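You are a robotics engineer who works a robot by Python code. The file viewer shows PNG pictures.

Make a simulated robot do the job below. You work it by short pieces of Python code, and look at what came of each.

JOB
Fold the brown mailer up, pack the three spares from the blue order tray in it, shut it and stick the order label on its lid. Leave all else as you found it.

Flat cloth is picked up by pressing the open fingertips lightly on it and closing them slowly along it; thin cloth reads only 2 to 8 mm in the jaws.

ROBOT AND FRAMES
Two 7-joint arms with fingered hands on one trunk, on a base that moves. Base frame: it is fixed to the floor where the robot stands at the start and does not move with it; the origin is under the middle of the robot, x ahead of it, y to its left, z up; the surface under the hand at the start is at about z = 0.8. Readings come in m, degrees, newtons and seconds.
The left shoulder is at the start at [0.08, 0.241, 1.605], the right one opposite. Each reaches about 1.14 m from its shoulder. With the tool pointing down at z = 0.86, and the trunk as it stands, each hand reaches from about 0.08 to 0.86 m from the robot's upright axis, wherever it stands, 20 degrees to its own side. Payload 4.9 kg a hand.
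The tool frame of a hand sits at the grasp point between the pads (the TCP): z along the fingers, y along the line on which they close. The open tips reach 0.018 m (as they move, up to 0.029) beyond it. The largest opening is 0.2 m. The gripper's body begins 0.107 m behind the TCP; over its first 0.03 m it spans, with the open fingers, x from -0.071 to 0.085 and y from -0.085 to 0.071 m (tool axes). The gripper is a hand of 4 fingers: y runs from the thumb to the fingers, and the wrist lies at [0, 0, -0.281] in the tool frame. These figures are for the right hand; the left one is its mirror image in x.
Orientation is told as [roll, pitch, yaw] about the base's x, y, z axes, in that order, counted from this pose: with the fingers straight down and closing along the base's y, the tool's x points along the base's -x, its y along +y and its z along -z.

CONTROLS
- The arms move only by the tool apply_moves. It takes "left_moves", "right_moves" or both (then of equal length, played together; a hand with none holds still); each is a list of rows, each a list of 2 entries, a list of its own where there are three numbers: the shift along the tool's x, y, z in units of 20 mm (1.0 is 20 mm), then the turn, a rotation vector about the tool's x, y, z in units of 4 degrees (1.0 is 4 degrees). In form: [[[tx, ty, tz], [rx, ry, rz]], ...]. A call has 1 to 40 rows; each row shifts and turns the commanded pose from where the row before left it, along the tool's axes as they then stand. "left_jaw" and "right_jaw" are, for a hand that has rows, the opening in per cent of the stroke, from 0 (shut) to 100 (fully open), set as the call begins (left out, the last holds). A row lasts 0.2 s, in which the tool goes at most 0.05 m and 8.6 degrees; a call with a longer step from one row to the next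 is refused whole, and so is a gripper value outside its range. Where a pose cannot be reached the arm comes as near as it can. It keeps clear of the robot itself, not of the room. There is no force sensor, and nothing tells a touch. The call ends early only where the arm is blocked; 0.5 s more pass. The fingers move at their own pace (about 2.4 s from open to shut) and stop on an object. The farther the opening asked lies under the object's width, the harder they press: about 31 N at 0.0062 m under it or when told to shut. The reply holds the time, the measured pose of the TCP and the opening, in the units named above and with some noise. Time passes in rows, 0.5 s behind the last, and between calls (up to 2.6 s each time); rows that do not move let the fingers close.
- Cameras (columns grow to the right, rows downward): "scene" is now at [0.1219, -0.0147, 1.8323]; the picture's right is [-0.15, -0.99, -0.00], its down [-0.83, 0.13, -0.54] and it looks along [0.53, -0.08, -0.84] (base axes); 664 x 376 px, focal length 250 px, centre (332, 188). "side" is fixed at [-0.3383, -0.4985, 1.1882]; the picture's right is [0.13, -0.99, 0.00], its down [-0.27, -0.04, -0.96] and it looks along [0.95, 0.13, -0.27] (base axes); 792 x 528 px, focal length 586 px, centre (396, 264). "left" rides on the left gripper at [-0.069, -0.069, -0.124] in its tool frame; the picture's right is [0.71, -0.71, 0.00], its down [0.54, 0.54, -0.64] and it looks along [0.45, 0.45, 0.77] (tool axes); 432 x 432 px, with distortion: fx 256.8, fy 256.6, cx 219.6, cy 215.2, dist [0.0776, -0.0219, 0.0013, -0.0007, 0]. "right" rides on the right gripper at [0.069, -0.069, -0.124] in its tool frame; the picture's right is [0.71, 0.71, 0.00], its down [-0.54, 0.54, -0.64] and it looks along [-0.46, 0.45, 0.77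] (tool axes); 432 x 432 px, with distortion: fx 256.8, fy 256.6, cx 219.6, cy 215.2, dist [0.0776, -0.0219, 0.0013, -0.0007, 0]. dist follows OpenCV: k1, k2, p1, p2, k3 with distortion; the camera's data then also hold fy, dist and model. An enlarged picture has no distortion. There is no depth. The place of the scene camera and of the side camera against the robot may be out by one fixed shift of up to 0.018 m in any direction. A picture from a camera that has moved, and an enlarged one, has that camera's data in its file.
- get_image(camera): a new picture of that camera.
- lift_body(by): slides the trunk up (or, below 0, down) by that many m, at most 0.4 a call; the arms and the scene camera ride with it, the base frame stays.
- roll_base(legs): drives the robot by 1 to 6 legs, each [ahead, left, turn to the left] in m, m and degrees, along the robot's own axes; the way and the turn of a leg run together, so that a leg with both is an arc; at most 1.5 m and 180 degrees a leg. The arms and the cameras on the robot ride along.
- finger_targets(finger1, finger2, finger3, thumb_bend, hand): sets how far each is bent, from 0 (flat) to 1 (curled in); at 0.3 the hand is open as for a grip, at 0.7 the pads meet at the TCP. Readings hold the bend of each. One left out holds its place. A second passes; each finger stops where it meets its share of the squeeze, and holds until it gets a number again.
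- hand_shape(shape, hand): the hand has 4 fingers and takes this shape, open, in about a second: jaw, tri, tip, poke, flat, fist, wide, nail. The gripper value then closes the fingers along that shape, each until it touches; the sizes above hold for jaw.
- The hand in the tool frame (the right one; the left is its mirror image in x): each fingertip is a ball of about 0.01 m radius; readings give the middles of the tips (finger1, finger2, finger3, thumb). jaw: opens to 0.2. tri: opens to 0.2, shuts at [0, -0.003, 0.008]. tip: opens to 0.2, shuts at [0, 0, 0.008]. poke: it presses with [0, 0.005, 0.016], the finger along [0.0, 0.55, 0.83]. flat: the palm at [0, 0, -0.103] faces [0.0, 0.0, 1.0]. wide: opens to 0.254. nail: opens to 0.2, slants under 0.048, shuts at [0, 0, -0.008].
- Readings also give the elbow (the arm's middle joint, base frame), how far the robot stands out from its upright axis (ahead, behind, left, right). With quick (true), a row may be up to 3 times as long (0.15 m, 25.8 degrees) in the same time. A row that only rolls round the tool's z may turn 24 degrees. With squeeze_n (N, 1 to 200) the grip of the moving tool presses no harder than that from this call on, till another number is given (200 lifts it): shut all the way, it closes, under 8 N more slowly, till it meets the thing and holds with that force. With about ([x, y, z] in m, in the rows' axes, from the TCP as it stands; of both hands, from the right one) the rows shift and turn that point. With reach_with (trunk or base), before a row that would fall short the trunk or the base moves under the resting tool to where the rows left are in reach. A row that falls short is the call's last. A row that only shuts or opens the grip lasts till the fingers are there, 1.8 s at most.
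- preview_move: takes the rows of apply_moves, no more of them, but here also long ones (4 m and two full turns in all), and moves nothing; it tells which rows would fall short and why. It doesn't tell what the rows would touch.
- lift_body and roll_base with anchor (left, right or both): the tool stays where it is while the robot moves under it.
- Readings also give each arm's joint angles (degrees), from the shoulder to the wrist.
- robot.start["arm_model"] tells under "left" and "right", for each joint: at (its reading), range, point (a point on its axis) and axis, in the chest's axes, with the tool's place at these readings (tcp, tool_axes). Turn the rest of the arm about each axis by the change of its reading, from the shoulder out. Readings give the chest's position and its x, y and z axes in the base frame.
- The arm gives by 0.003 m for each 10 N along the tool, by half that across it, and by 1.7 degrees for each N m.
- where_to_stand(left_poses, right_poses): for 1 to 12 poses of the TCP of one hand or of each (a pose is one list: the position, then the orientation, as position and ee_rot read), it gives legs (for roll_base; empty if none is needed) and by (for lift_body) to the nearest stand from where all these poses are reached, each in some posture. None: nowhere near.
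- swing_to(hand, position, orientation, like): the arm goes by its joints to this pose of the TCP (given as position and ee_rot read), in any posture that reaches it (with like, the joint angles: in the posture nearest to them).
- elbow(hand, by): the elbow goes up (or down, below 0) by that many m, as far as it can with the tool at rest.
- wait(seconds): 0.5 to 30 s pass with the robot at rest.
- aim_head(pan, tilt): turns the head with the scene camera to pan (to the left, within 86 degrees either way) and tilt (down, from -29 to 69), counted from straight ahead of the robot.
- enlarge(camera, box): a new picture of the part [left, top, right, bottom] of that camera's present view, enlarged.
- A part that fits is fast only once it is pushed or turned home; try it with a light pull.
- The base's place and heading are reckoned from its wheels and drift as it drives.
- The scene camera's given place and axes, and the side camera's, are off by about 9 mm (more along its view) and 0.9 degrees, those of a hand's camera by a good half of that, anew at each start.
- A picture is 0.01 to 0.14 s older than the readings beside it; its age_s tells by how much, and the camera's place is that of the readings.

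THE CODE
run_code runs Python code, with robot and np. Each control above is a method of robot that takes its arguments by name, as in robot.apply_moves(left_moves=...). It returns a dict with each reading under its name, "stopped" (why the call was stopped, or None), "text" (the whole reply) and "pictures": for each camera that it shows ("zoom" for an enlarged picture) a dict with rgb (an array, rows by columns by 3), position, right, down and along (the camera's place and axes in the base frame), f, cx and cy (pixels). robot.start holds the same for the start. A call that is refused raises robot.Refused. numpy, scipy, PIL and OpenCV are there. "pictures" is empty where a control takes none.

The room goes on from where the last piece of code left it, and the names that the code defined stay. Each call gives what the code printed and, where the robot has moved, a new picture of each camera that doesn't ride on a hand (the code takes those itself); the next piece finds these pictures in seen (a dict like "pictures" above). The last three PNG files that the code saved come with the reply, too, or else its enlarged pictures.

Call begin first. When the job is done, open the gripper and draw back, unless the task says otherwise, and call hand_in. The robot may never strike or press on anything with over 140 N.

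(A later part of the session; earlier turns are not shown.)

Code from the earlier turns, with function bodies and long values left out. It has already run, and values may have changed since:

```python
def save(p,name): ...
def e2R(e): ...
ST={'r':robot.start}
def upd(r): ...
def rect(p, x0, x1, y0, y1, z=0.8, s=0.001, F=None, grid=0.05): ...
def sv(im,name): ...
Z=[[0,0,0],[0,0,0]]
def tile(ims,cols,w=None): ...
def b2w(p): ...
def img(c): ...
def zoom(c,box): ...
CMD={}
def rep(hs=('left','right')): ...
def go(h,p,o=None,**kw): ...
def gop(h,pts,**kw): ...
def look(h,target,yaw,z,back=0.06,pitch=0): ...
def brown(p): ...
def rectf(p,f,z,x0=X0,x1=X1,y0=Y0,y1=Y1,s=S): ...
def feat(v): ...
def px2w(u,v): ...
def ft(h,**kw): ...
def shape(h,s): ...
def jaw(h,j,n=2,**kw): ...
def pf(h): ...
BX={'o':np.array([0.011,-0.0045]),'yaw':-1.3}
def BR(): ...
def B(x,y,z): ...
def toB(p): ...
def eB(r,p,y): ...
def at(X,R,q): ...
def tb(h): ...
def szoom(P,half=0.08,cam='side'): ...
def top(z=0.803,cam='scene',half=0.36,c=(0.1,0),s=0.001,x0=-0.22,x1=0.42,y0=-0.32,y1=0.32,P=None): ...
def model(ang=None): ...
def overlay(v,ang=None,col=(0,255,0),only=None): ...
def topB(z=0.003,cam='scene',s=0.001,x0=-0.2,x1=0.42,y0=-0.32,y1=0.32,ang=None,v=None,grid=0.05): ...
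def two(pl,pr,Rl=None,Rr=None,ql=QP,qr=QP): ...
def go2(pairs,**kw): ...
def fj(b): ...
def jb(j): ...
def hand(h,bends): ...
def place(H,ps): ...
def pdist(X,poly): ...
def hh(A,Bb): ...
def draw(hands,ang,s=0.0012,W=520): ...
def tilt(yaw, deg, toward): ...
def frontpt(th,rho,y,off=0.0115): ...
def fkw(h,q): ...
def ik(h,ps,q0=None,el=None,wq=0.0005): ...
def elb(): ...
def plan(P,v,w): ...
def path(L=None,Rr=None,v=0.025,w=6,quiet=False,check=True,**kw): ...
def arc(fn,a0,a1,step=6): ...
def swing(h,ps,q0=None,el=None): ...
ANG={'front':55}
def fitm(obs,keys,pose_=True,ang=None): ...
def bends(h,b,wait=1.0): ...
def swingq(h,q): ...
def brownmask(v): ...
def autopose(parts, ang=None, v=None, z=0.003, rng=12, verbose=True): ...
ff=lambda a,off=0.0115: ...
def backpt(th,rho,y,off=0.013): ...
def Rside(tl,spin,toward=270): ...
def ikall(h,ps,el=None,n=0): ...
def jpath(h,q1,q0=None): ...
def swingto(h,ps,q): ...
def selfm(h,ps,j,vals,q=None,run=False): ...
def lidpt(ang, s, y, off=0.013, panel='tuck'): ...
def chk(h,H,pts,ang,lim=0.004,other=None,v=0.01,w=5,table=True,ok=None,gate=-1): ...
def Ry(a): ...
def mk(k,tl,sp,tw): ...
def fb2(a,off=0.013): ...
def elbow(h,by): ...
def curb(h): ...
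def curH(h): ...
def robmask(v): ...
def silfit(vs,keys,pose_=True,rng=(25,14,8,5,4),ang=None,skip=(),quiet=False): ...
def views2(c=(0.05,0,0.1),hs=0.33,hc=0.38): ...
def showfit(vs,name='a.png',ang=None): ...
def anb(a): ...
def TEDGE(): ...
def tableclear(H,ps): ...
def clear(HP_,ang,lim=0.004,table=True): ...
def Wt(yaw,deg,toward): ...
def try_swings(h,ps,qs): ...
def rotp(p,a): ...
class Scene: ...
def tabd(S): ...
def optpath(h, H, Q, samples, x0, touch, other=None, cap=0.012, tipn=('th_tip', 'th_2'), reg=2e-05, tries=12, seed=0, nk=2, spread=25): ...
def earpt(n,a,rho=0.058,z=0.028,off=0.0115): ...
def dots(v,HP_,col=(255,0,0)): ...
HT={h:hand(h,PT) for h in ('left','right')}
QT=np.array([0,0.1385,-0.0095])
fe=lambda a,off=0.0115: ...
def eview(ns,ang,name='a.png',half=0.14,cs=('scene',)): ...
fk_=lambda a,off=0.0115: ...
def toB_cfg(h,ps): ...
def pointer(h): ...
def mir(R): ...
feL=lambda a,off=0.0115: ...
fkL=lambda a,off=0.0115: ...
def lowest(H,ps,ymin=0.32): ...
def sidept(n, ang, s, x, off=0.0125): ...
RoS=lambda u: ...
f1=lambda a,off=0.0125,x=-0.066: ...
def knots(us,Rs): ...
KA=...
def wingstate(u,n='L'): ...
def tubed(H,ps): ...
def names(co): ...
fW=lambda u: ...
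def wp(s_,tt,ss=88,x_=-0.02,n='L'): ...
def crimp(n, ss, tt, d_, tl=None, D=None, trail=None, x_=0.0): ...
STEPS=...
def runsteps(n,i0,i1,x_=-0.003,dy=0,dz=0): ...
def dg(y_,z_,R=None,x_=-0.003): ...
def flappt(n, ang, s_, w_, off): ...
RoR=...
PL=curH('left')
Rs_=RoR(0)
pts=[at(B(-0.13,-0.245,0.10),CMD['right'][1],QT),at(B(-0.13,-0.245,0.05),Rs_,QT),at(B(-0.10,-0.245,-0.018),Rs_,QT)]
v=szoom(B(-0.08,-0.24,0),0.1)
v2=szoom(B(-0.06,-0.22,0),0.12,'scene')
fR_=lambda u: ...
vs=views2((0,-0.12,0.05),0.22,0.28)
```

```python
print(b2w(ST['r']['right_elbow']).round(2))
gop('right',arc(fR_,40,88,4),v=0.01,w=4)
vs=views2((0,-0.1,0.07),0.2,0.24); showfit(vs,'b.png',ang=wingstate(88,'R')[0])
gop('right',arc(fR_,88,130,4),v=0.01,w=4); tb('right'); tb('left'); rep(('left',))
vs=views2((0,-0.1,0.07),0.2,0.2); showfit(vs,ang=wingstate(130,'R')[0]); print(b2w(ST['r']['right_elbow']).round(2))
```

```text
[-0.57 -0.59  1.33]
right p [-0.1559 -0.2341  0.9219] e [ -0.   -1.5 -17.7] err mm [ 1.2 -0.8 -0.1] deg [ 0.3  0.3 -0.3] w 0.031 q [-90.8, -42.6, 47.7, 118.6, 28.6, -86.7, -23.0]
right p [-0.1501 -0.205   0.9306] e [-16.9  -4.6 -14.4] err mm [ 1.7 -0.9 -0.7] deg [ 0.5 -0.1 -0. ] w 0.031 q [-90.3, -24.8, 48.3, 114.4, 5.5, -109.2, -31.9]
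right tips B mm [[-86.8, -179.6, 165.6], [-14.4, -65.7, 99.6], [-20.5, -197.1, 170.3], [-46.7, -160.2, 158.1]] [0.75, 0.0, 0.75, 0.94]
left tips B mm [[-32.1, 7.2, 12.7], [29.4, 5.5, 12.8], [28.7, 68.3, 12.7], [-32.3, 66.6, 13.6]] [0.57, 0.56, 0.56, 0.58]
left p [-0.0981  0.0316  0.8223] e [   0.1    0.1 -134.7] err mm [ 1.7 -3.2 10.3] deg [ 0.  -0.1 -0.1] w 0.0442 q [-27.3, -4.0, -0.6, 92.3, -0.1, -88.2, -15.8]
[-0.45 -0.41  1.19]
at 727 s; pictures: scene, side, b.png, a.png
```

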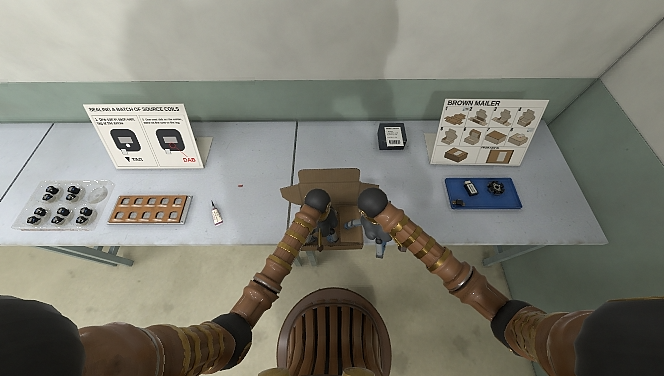

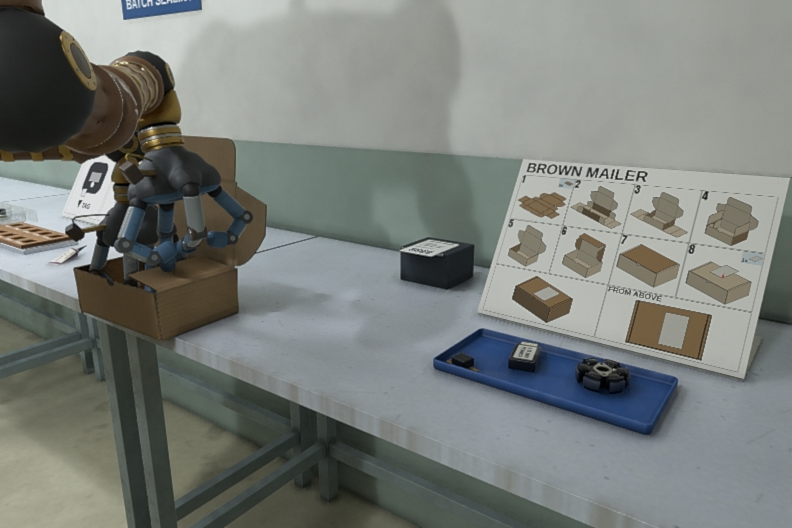

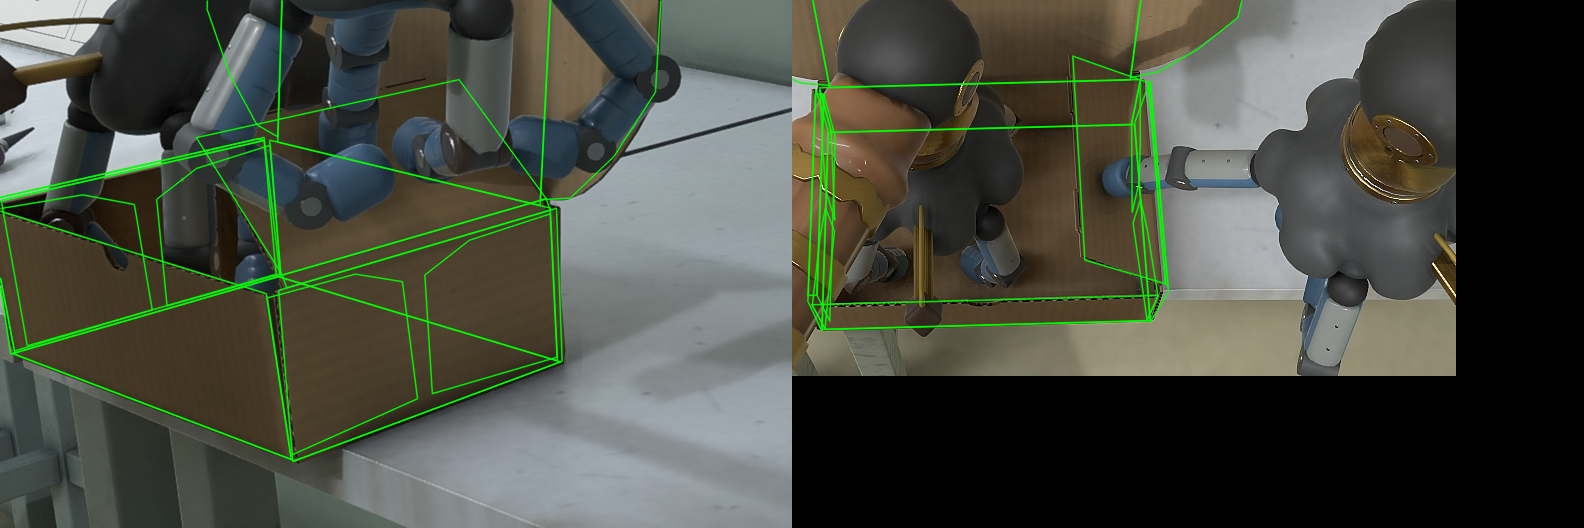

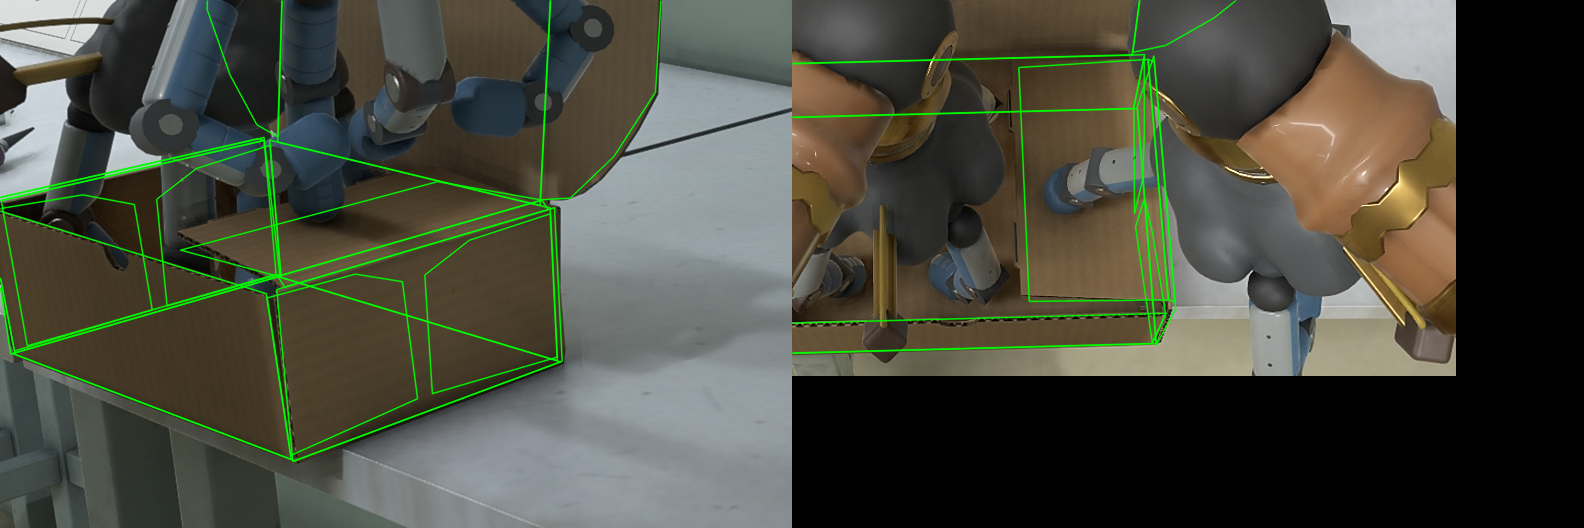

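```python
Rn=tilt(-15,20,90)
pts=[at(wp(0.258,tt,n='R')[1]+[0,0,-0.002],Rn,QT) for tt in (104,114,124,134)]
gop('right',pts,v=0.006,w=3); tb('right')
pts=[at(wp(0.258,tt,n='R')[1],Rn,QT) for tt in (124,114,104,94)]+[at(B(-0.02,-0.08,0.115),Rn,QT),at(B(-0.02,-0.10,0.14),RoR(115),QT),at(B(-0.02,-0.13,0.18),RoR(100),QT)]
gop('right',pts,v=0.01,w=4)
elb('right',-0.1)
shape('right','jaw'); jaw('right',47,n=8); pf('right')
ANG.update(sR=66,tR=42,iR=42)
vs=views2((0,-0.08,0.07),0.22,0.25)
silfit(vs,['sR','iR'],pose_=True); showfit(vs)
```

```text
right p [-0.1487 -0.2068  0.8967] e [-18.7  -4.8 -14.2] err mm [ 3.1 -0.4 -0.8] deg [0.7 0.1 0. ] w 0.031 q [-87.3, -22.5, 45.6, 109.0, 1.4, -105.9, -33.7]
right tips B mm [[-85.2, -180.4, 131.2], [-13.3, -68.5, 61.4], [-18.9, -197.7, 136.1], [-45.2, -161.2, 122.9]] [0.75, 0.0, 0.75, 0.95]
right p [-0.1498 -0.2702  0.9872] e [ -7.9  -1.7 -14.7] err mm [ 2.  -1.2 -2. ] deg [-0.1  0.4  0.2] w 0.0309 q [-76.8, -29.9, 51.1, 124.7, 16.8, -108.5, -42.5]
Traceback (most recent call last):
  File "code122", line 6, in <module>
    elb('right',-0.1)
    ~~~^^^^^^^^^^^^^^
TypeError: elb() takes 0 positional arguments but 2 were given
at 733 s; pictures: scene, side
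```

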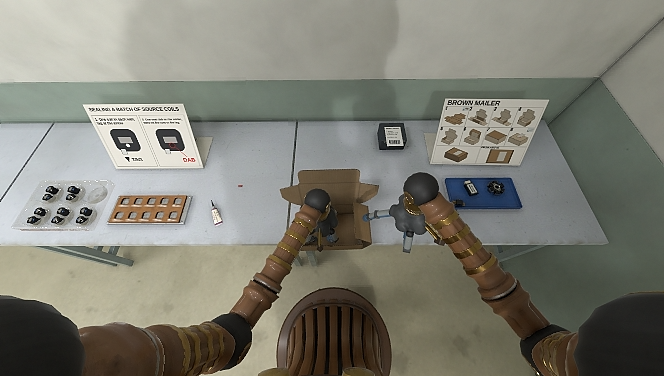

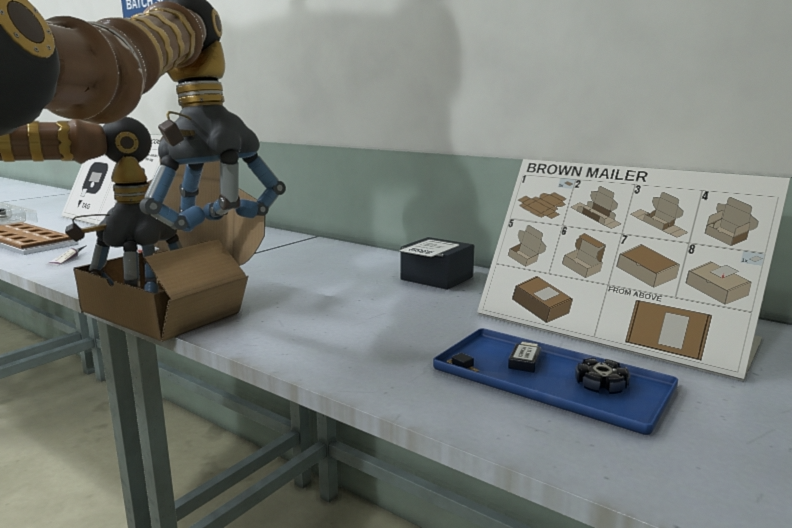

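```python
shape('right','jaw'); jaw('right',47,n=8); pf('right')
ANG.update(sR=66,tR=42,iR=42)
vs=views2((0,-0.08,0.07),0.22,0.25)
silfit(vs,['sR','iR'],pose_=True); showfit(vs)
PL=curH('left')
for s_ in STEPS:
    ps,j,an,tl=crimp('R',x_=-0.003,**s_); H_=place(hand('right',[jb(j)]*4),ps); q,d,el=ik('right',ps)
    print(s_['ss'],s_['tt'],'jaw %.0f tilt %.0f'%(j,tl),toB(ps[0]).round(3),{k:v for k,v in clear(H_,an,0.006).items() if 'tip' not in k and '_2' not in k},hh(H_,PL),q.round(0),np.round(d,3))
```

```text
jaw [0.52, 0.51, 0.51, 0.51] [[0.0558, 0.0005, 0.0078], [0.0004, 0.0554, 0.0076], [-0.0561, -0.0003, 0.0082], [-0.0004, -0.0569, 0.0083]] 0.0944
fit o [-0.096  -0.0081] yaw 0.30 {'front': 88, 'back': 88.1, 'lid': -7.0, 'fR': -5.1, 'eFR': 94, 'eBR': 94, 'eFL': 94, 'eBL': 94, 'sL': 90, 'tL': 90, 'iL': 90, 'sR': 69.1, 'tR': 42, 'iR': 34.3} n 140 med px 0.6
66 83 jaw 47 tilt 30 [-0.003 -0.157  0.103] {} (89, 'f2_tip', 'f2_0') [-61. -18.  53. 103.  44. -87. -37.] [0. 0.]
78 85 jaw 47 tilt 30 [-0.003 -0.132  0.099] {} (64, 'f2_tip', 'f2_0') [-62. -17.  51. 103.  43. -86. -34.] [0. 0.]
88 88 jaw 47 tilt 30 [-0.003 -0.112  0.09 ] {} (43, 'f2_tip', 'f2_0') [-63. -17.  49. 101.  42. -84. -33.] [0. 0.]
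90 100 jaw 42 tilt 25 [-0.003 -0.104  0.083] {} (36, 'f2_2', 'f2_0') [-65. -16.  48. 102.  36. -84. -29.] [0. 0.]
90 115 jaw 38 tilt 17 [-0.003 -0.103  0.076] {} (34, 'f2_2', 'f2_0') [-69. -15.  48. 103.  28. -86. -24.] [0. 0.]
90 130 jaw 33 tilt 9 [-0.003 -0.103  0.069] {} (29, 'f2_1', 'f2_0') [-73. -14.  47. 102.  18. -89. -20.] [0. 0.]
90 143 jaw 29 tilt 4 [-0.003 -0.105  0.061] {} (25, 'f2_1', 'f2_0') [-75. -12.  48. 101.  13. -91. -18.] [0. 0.]
90 155 jaw 24 tilt 2 [-0.003 -0.108  0.054] {} (25, 'f2_1', 'f2_0') [-76. -12.  48. 100.  10. -91. -17.] [0. 0.]
90 167 jaw 18 tilt 1 [-0.003 -0.112  0.048] {} (28, 'palm', 'palm') [-76. -11.  48.  99.   9. -91. -17.] [0. 0.]
90 180 jaw 11 tilt 0 [-0.003 -0.117  0.044] {} (31, 'palm', 'palm') [-76. -12.  48.  98.   9. -90. -17.] [0. 0.]
at 737 s; pictures: scene, side, a.png
```

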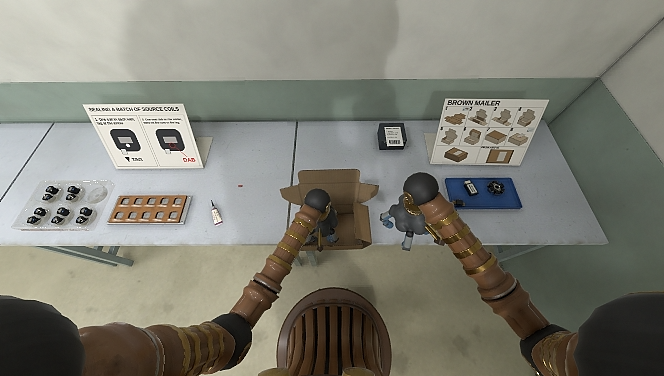

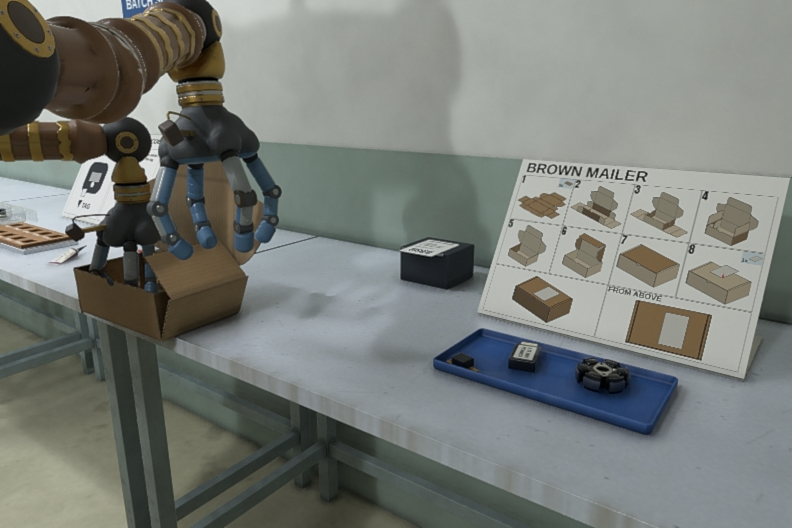

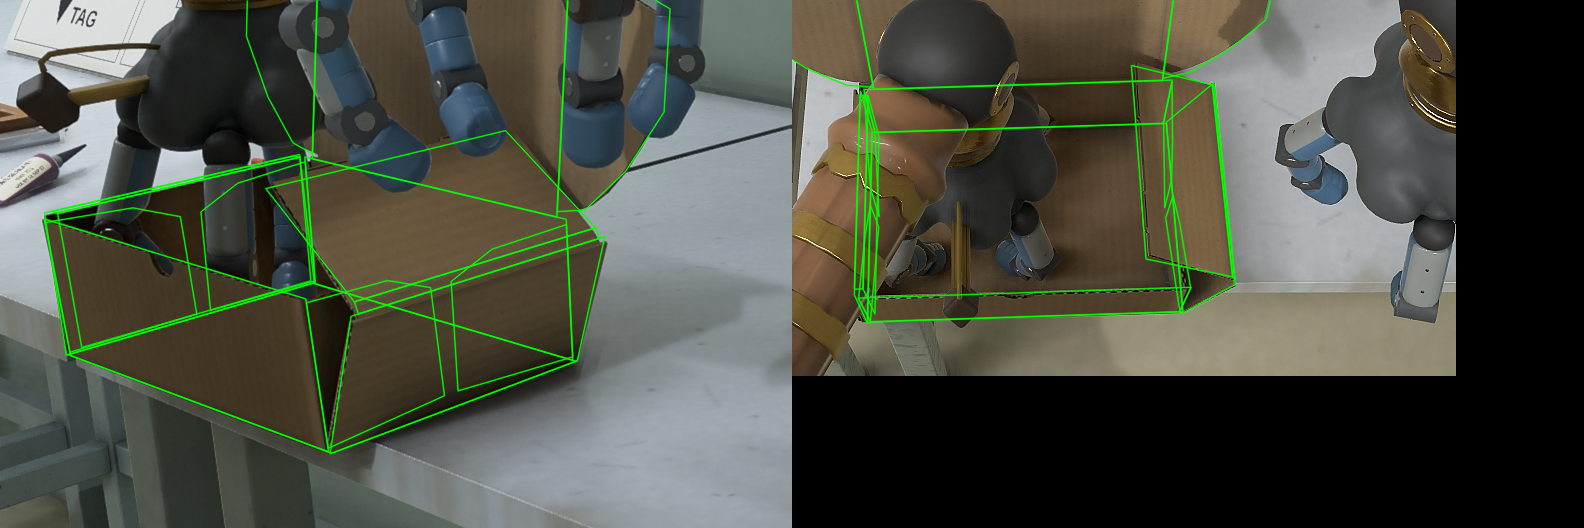

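```python
BX['o'][1]=-0.007
ps0,j0,an0,_=crimp('R',x_=-0.003,**STEPS[0])
pts=[(ps0[0]+BR()@[0,-0.025,0.055],ps0[1]),(ps0[0]+BR()@[0,-0.006,0.012],ps0[1])]
chk('right',hand('right',[jb(47)]*4),pts,ANG,other=PL,ok=())
gop('right',pts,quiet=True)
an=runsteps('R',0,5); rep(('left','right'))
RDr=tilt(-45,0,90)
def dgr(y_,z_,R=None,x_=-0.003): return at(B(x_,y_,z_),RDr if R is None else R,[0,0,0.008])
gop('right',[dgr(-0.105,0.066,tilt(-45,10,270))],v=0.005,jaw=31,quiet=True); jaw('right',31,n=2); tb('right')
vs=views2((0,-0.1,0.07),0.2,0.2); showfit(vs,ang={**ANG,'sR':90,'tR':65,'iR':65}); save(img('right'),'b.png'); rep(('right',))
```

```text
chk {} (95, 'f2_2', 'palm')
83 47 right tips B mm [[-39.7, -118.8, 112.8], [40.1, -118.1, 112.4], [38.6, -187.7, 72.1], [-40.8, -188.0, 72.0]] [0.52, 0.51, 0.51, 0.51]
85 47 right tips B mm [[-40.8, -93.6, 111.2], [40.2, -92.6, 109.9], [37.4, -162.4, 70.3], [-42.0, -162.9, 70.6]] [0.52, 0.51, 0.51, 0.51]
88 47 right tips B mm [[-42.1, -74.2, 101.6], [38.5, -74.0, 100.1], [37.3, -143.8, 60.6], [-42.1, -143.9, 60.5]] [0.51, 0.51, 0.51, 0.51]
100 42 right tips B mm [[-37.0, -69.4, 90.4], [33.3, -69.7, 89.7], [32.5, -133.8, 58.7], [-37.7, -133.9, 60.6]] [0.54, 0.54, 0.54, 0.53]
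115 38 right tips B mm [[-35.4, -69.0, 77.5], [32.2, -70.0, 78.0], [29.9, -132.7, 57.5], [-36.2, -133.8, 56.7]] [0.55, 0.55, 0.55, 0.55]
left p [-0.098   0.0316  0.8223] e [   0.1    0.1 -134.7] err mm [ 1.9 -3.2 10.3] deg [ 0.  -0.1 -0.1] w 0.0442 q [-27.2, -4.0, -0.6, 92.3, -0.1, -88.2, -15.9]
right p [-0.0977 -0.1106  0.8754] e [ 12.8  12.5 -43.5] err mm [ 0.8 -0.8 -0.3] deg [ 0.3  0.  -0.2] w 0.0761 q [-63.1, -14.2, 43.3, 102.9, 26.4, -86.5, -25.3]
right tips B mm [[-32.7, -77.1, 68.9], [25.5, -77.5, 69.4], [27.5, -135.3, 58.1], [-31.3, -133.3, 58.9]] [0.57, 0.58, 0.57, 0.58]
right p [-0.0982 -0.114   0.872 ] e [  6.9   7.5 -44.2] err mm [ 0.3 -0.6 -1.9] deg [0.2 0.5 0.1] w 0.0616 q [-66.7, -12.8, 43.6, 103.2, 18.3, -90.1, -21.6]
at 749 s; pictures: scene, side, a.png, b.png
```

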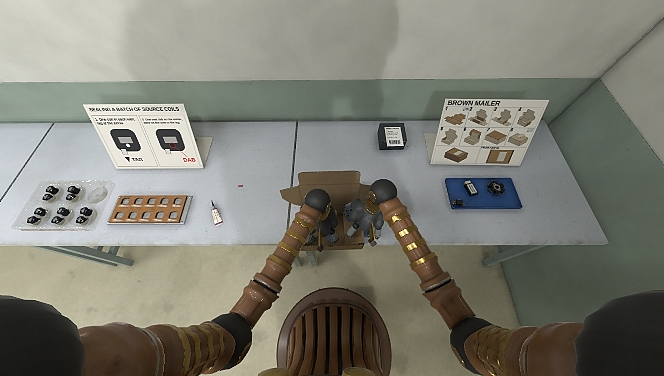

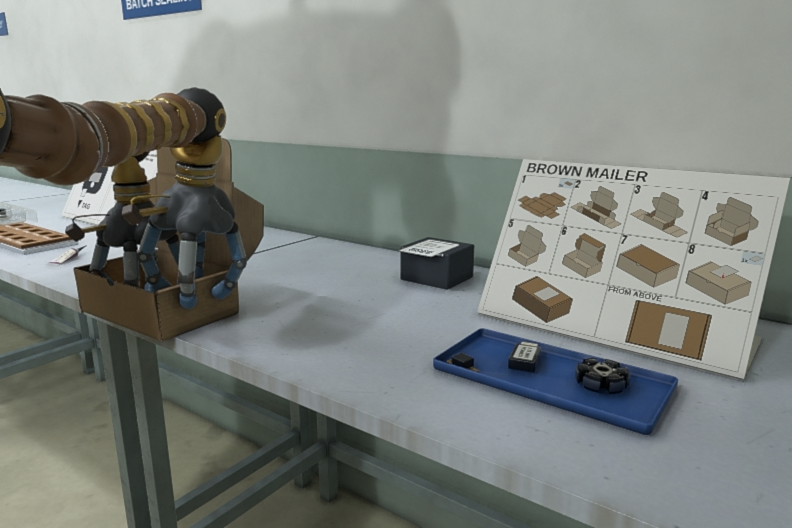

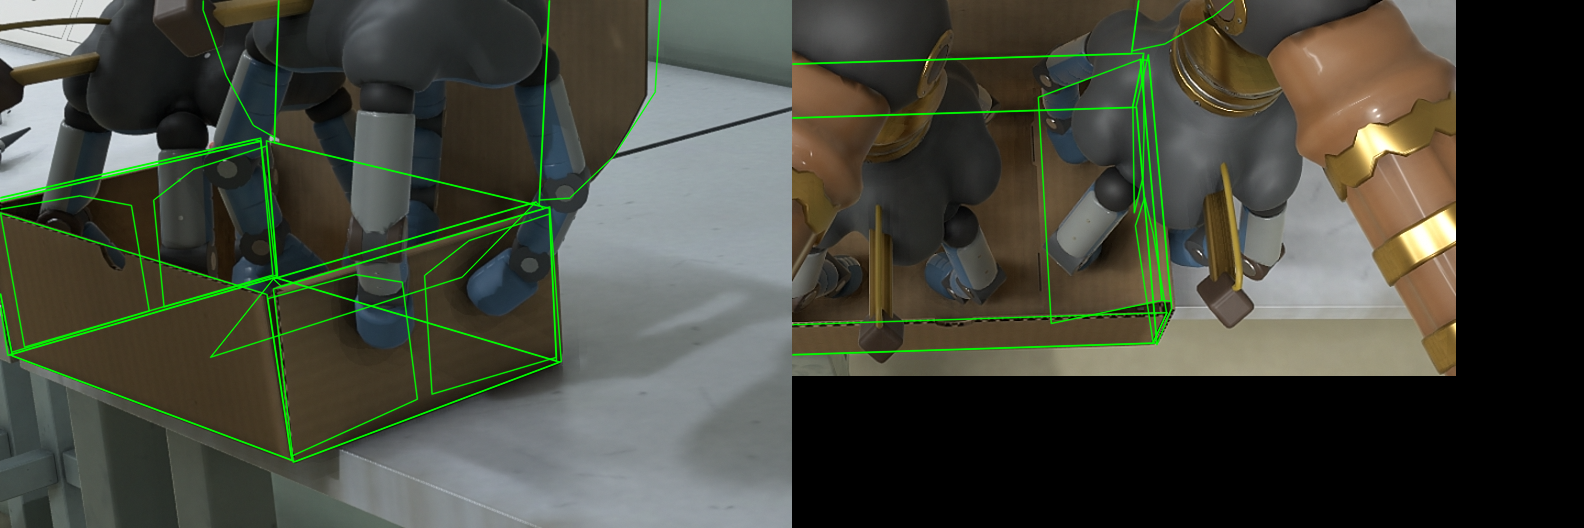

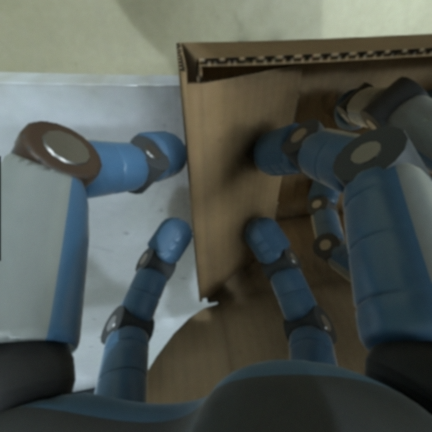

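```python
gop('right',[dgr(-0.104,0.052,tilt(-45,3,270)),dgr(-0.1045,0.03)],v=0.005,w=3); tb('right')
save(img('right'),'c.png')
gop('right',[dgr(-0.113,0.030)],v=0.004,quiet=True)
gop('right',[dgr(-0.117,0.029)],v=0.004,jaw=5,quiet=True); jaw('right',5,n=4); tb('right'); pf('right'); rep(('left','right'))
i1=img('right')
gop('right',[dgr(-0.117,0.027)],v=0.004,quiet=True)
jaw('right',28,n=5); tb('right'); upd(robot.wait(seconds=1))
vs=views2((0,-0.1,0.07),0.2,0.2); showfit(vs,ang={**ANG,'sR':90,'tR':90,'iR':90}); sv(tile([i1,img('right')],2),'b.png')
```

```text
right p [-0.0976 -0.111   0.8354] e [  0.    0.2 -44.8] err mm [ 0.9  0.5 -2.6] deg [ 0.1  0.1 -0.1] w 0.0616 q [-69.2, -9.3, 41.6, 96.8, 6.4, -89.9, -18.3]
right tips B mm [[-30.9, -75.2, 27.2], [27.5, -75.0, 27.3], [26.7, -132.6, 27.4], [-31.0, -132.9, 28.2]] [0.58, 0.57, 0.58, 0.58]
right tips B mm [[-12.2, -103.6, 33.0], [6.4, -103.3, 33.2], [2.5, -126.9, 31.6], [-11.0, -126.7, 30.4]] [0.71, 0.71, 0.72, 0.66]
jaw [0.71, 0.71, 0.72, 0.66] [[0.0172, 0.0037, -0.0003], [0.0044, 0.0171, -0.0006], [-0.0097, -0.0023, 0.0011], [0.0, -0.0117, 0.0023]] 0.033
left p [-0.0978  0.0317  0.8223] e [   0.1    0.1 -134.7] err mm [ 2.  -3.1 10.3] deg [ 0.  -0.1 -0.1] w 0.0441 q [-27.2, -4.0, -0.5, 92.4, -0.1, -88.2, -15.8]
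right p [-0.0981 -0.1254  0.8327] e [ -0.2   0.1 -45. ] err mm [ 0.3 -1.4 -4.3] deg [-0.1  0.2 -0.3] w 0.033 q [-68.6, -10.2, 41.9, 97.0, 6.8, -89.6, -19.1]
right tips B mm [[-30.0, -89.6, 25.4], [23.1, -90.2, 26.0], [23.9, -143.6, 26.0], [-29.9, -143.3, 25.3]] [0.59, 0.59, 0.59, 0.58]
at 758 s; pictures: scene, side, c.png, a.png, b.png
```

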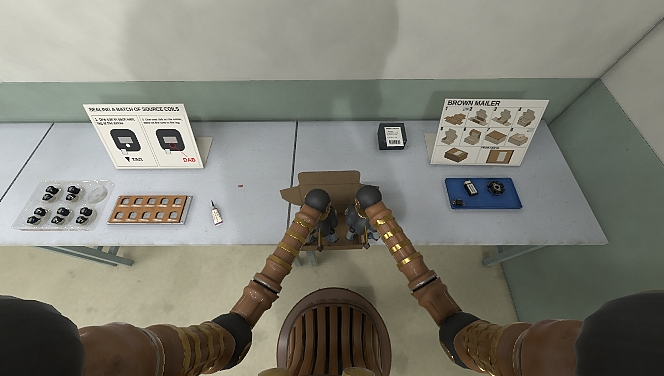

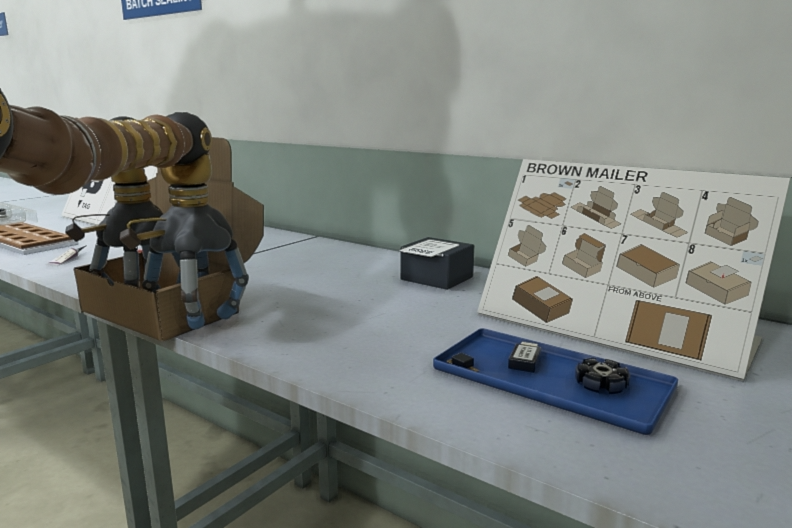

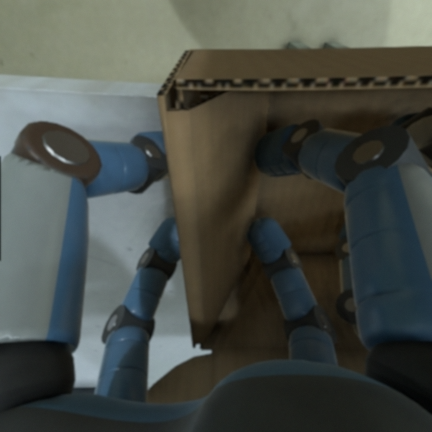

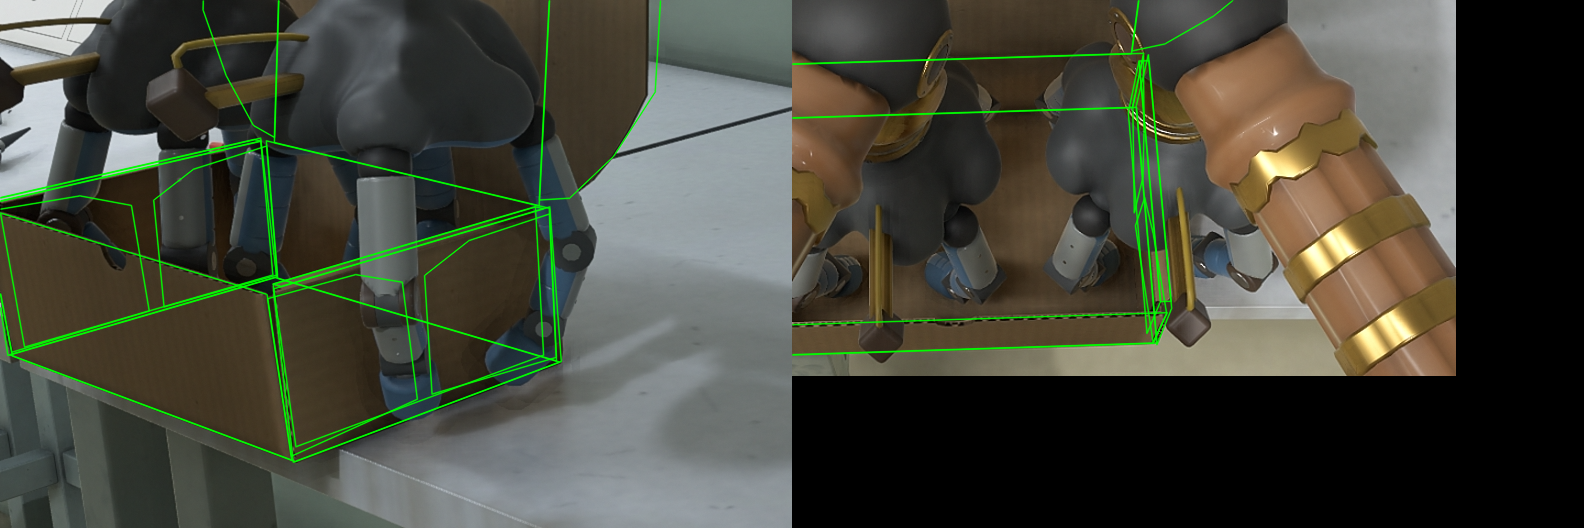

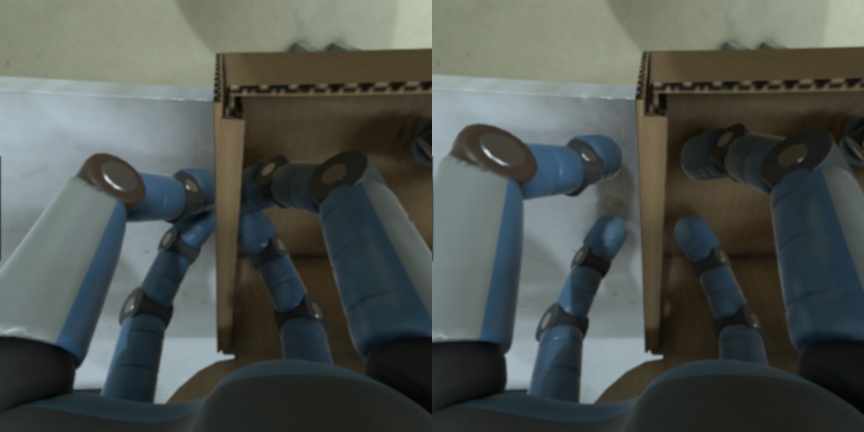

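```python
ANG.update(sR=90,tR=90,iR=90,eFR=90,eBR=90,eFL=90,eBL=90,lid=-4)
gop('left',[dg(0.04,0.016,x_=-0.004)],v=0.004,quiet=True)
gop('left',[dg(0.04,0.115,x_=-0.004)],v=0.02,quiet=True)
shape_=None
jaw('left',28,n=4); pf('left')
pts=[dg(0.118,0.115),dg(0.118,0.045)]
chk('left',hand('left',[jb(28)]*4),pts,ANG,other=curH('right'),ok=())
gop('left',pts,v=0.015,quiet=True); gop('right',[dgr(-0.116,0.045)],v=0.01,quiet=True)
upd(robot.apply_moves(left_moves=[Z]*5,right_moves=[Z]*5,left_jaw=5,right_jaw=5,squeeze_n=8)); tb('left'); tb('right')
sh=np.array([0.06,0,0.001])
path(L=[(CMD['left'][0]+sh,CMD['left'][1])],Rr=[(CMD['right'][0]+sh,CMD['right'][1])],v=0.008)
upd(robot.apply_moves(left_moves=[Z]*5,right_moves=[Z]*5,left_jaw=28,right_jaw=28,squeeze_n=200))
BX['o']=BX['o']+[0.06,0]
path(L=[dg(0.118,0.125),dg(0.26,0.16,x_=-0.09)],Rr=[dgr(-0.116,0.125),dgr(-0.33,0.2,x_=-0.09)],v=0.02)
vs=views2(); silfit(vs,['lid','fR','fL','tuck']); showfit(vs)
```

```text
jaw [0.59, 0.58, 0.59, 0.59] [[-0.0379, 0.0, 0.0087], [-0.0004, 0.0386, 0.008], [0.0384, 0.0002, 0.008], [-0.0001, -0.0385, 0.0076]] 0.0559
chk {} (45, 'f2_1', 'palm')
left tips B mm [[-11.4, 105.5, 47.6], [9.5, 104.9, 47.9], [9.5, 129.1, 47.5], [-13.0, 128.6, 47.7]] [0.68, 0.68, 0.68, 0.66]
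right tips B mm [[-13.1, -105.7, 45.2], [8.9, -104.9, 45.0], [10.5, -130.7, 43.9], [-14.5, -131.1, 44.6]] [0.68, 0.68, 0.67, 0.65]
left p [-0.0377  0.1108  0.8538] e [   0.     0.  -134.6] err mm [ 1.9 -0.2 -0.2] deg [0. 0. 0.] w 0.0163 q [-20.8, -1.3, 5.5, 94.0, 0.1, -92.5, -28.3]
right p [-0.0373 -0.1229  0.8506] e [ -0.3   0.3 -44.9] err mm [ 1.1  0.1 -3.4] deg [-0.   0.4 -0.2] w 0.023 q [-64.3, -0.1, 47.7, 92.3, 0.1, -92.5, -29.5]
left p [-0.1281  0.2525  0.9664] e [   0.3    0.  -134.7] err mm [-0.6  0.  -1.6] deg [-0.2 -0.2 -0.1] w 0.0554 q [-16.1, -14.6, 16.4, 121.6, 4.5, -107.3, -42.0]
right p [-0.1234 -0.3384  1.0067] e [  0.1   0.2 -44.9] err mm [ 0.9 -1.  -1.3] deg [ 0.2  0.1 -0.2] w 0.0555 q [-56.3, -19.5, 57.0, 123.1, 17.6, -111.3, -38.8]
fit o [-0.0351 -0.0068] yaw -0.14 {'front': 88, 'back': 88.1, 'lid': -3.5, 'fR': -3.7, 'eFR': 90, 'eBR': 90, 'eFL': 90, 'eBL': 90, 'sL': 90, 'tL': 90, 'iL': 90, 'sR': 90, 'tR': 90, 'iR': 90, 'fL': -1.5, 'tuck': -0.0} n 263 med px 0.5
at 776 s; pictures: scene, side, a.png
```

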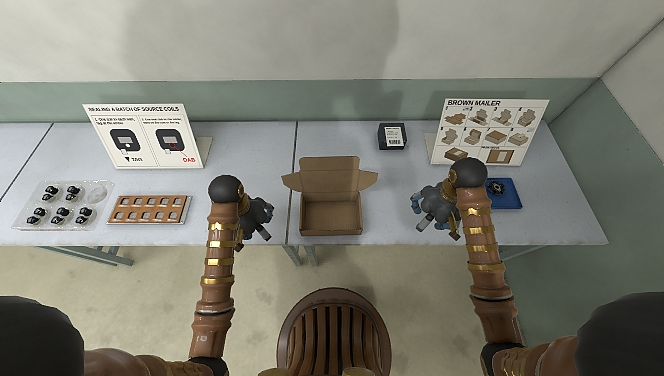

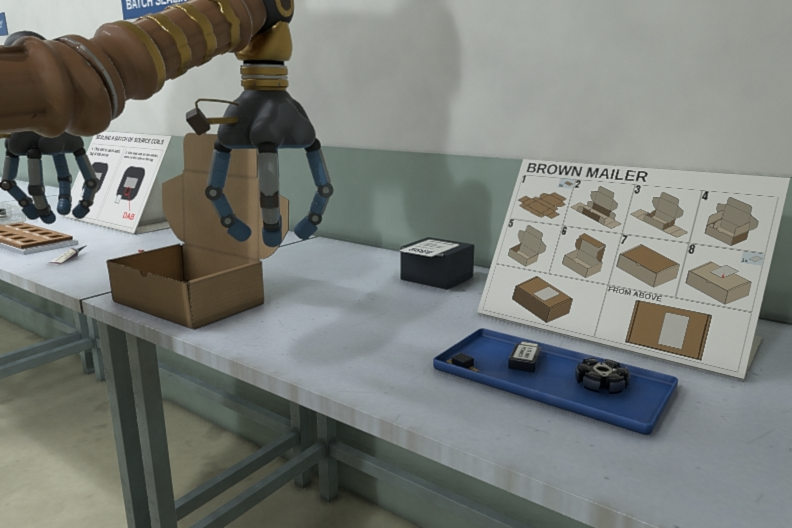

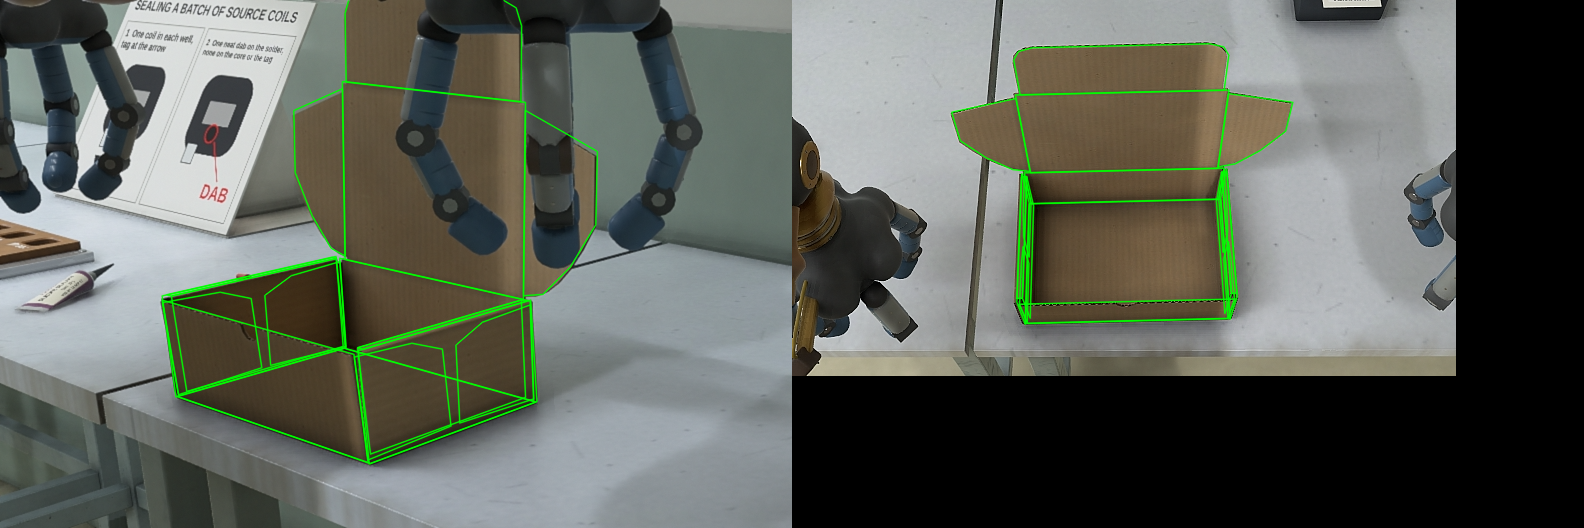

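```python
go('right',np.array([-0.2,-0.30,1.0]),None,quiet=True) if False else gop('right',[(np.array([-0.19,-0.27,1.0]),RDr)],quiet=True)
vS=szoom(np.array([0.06,-0.61,0.82]),0.17); vT=szoom(np.array([0.06,-0.62,0.82]),0.2,'scene')
sv(tile([vS,vT],2),'a.png')
save(zoom('side',[480,150,792,358]),'b.png')
```

```text
at 777 s; pictures: scene, side, a.png, b.png
```

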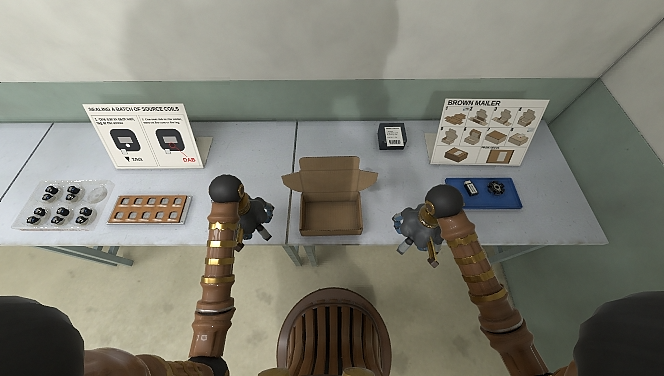

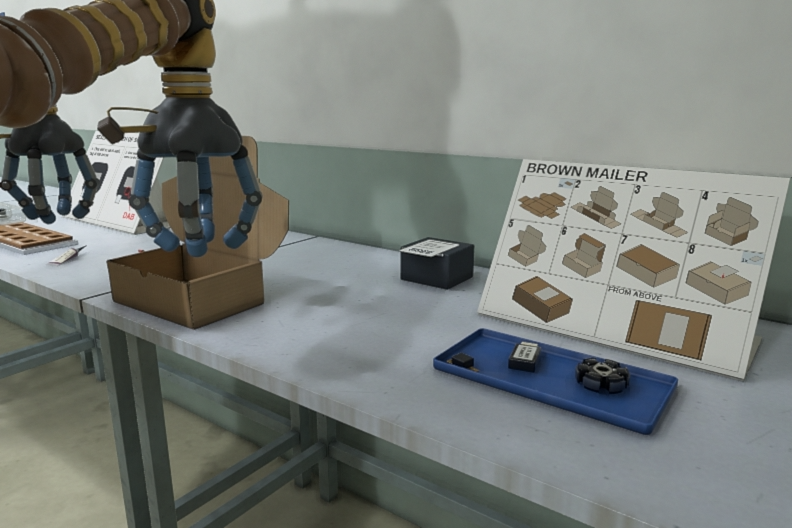

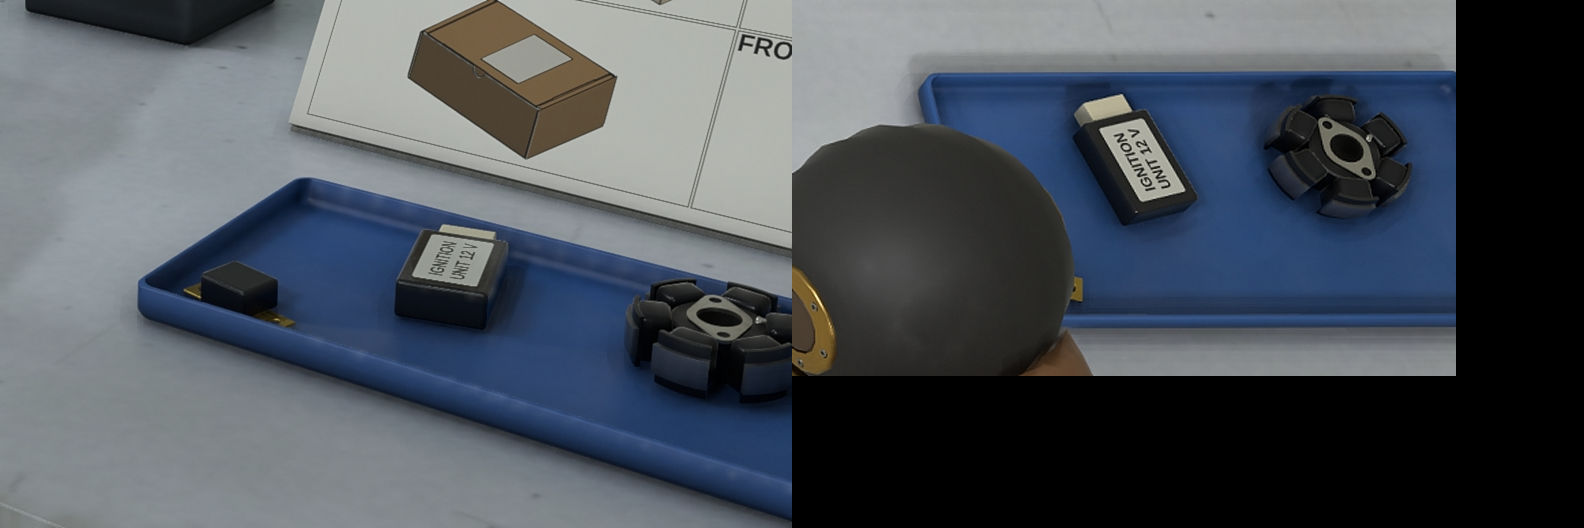

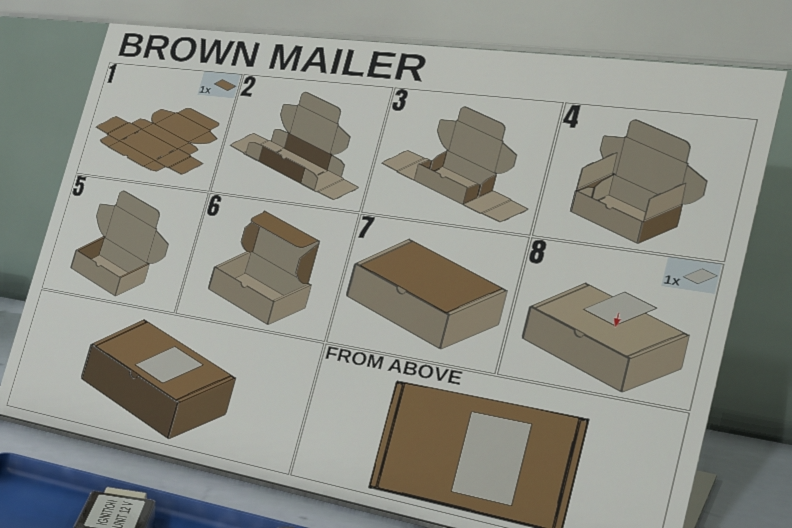

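```python
RW=lambda yaw:e2R([0,0,yaw])
gop('right',[(np.array([-0.15,-0.2,1.03]),RW(-45))],quiet=True)
vT=szoom(np.array([0.06,-0.62,0.82]),0.22,'scene'); vS=szoom(np.array([0.06,-0.61,0.82]),0.2)
jaw('right',80,n=1)
gop('right',[(np.array([-0.05,-0.4,1.0]),RW(-45)),(np.array([0.03,-0.58,0.95]),RW(-45))]); print(b2w(ST['r']['right_elbow']).round(2))
vH=img('right'); save(vH,'b.png')
ims=[rect(v,-0.03,0.17,-0.80,-0.44,z=0.822,s=0.0005) for v in (vT,vH,vS)]
sv(tile(ims,2),'a.png')
```

```text
right p [ 0.0308 -0.5816  0.947 ] e [ -0.2   0.3 -44.8] err mm [ 0.8 -1.6 -3. ] deg [0.1 0.4 0.2] w 0.1588 q [-103.3, -37.5, 105.3, 79.6, 36.0, -91.1, -51.3]
[-0.38 -0.51  1.26]
at 784 s; pictures: scene, side, b.png, a.png
```

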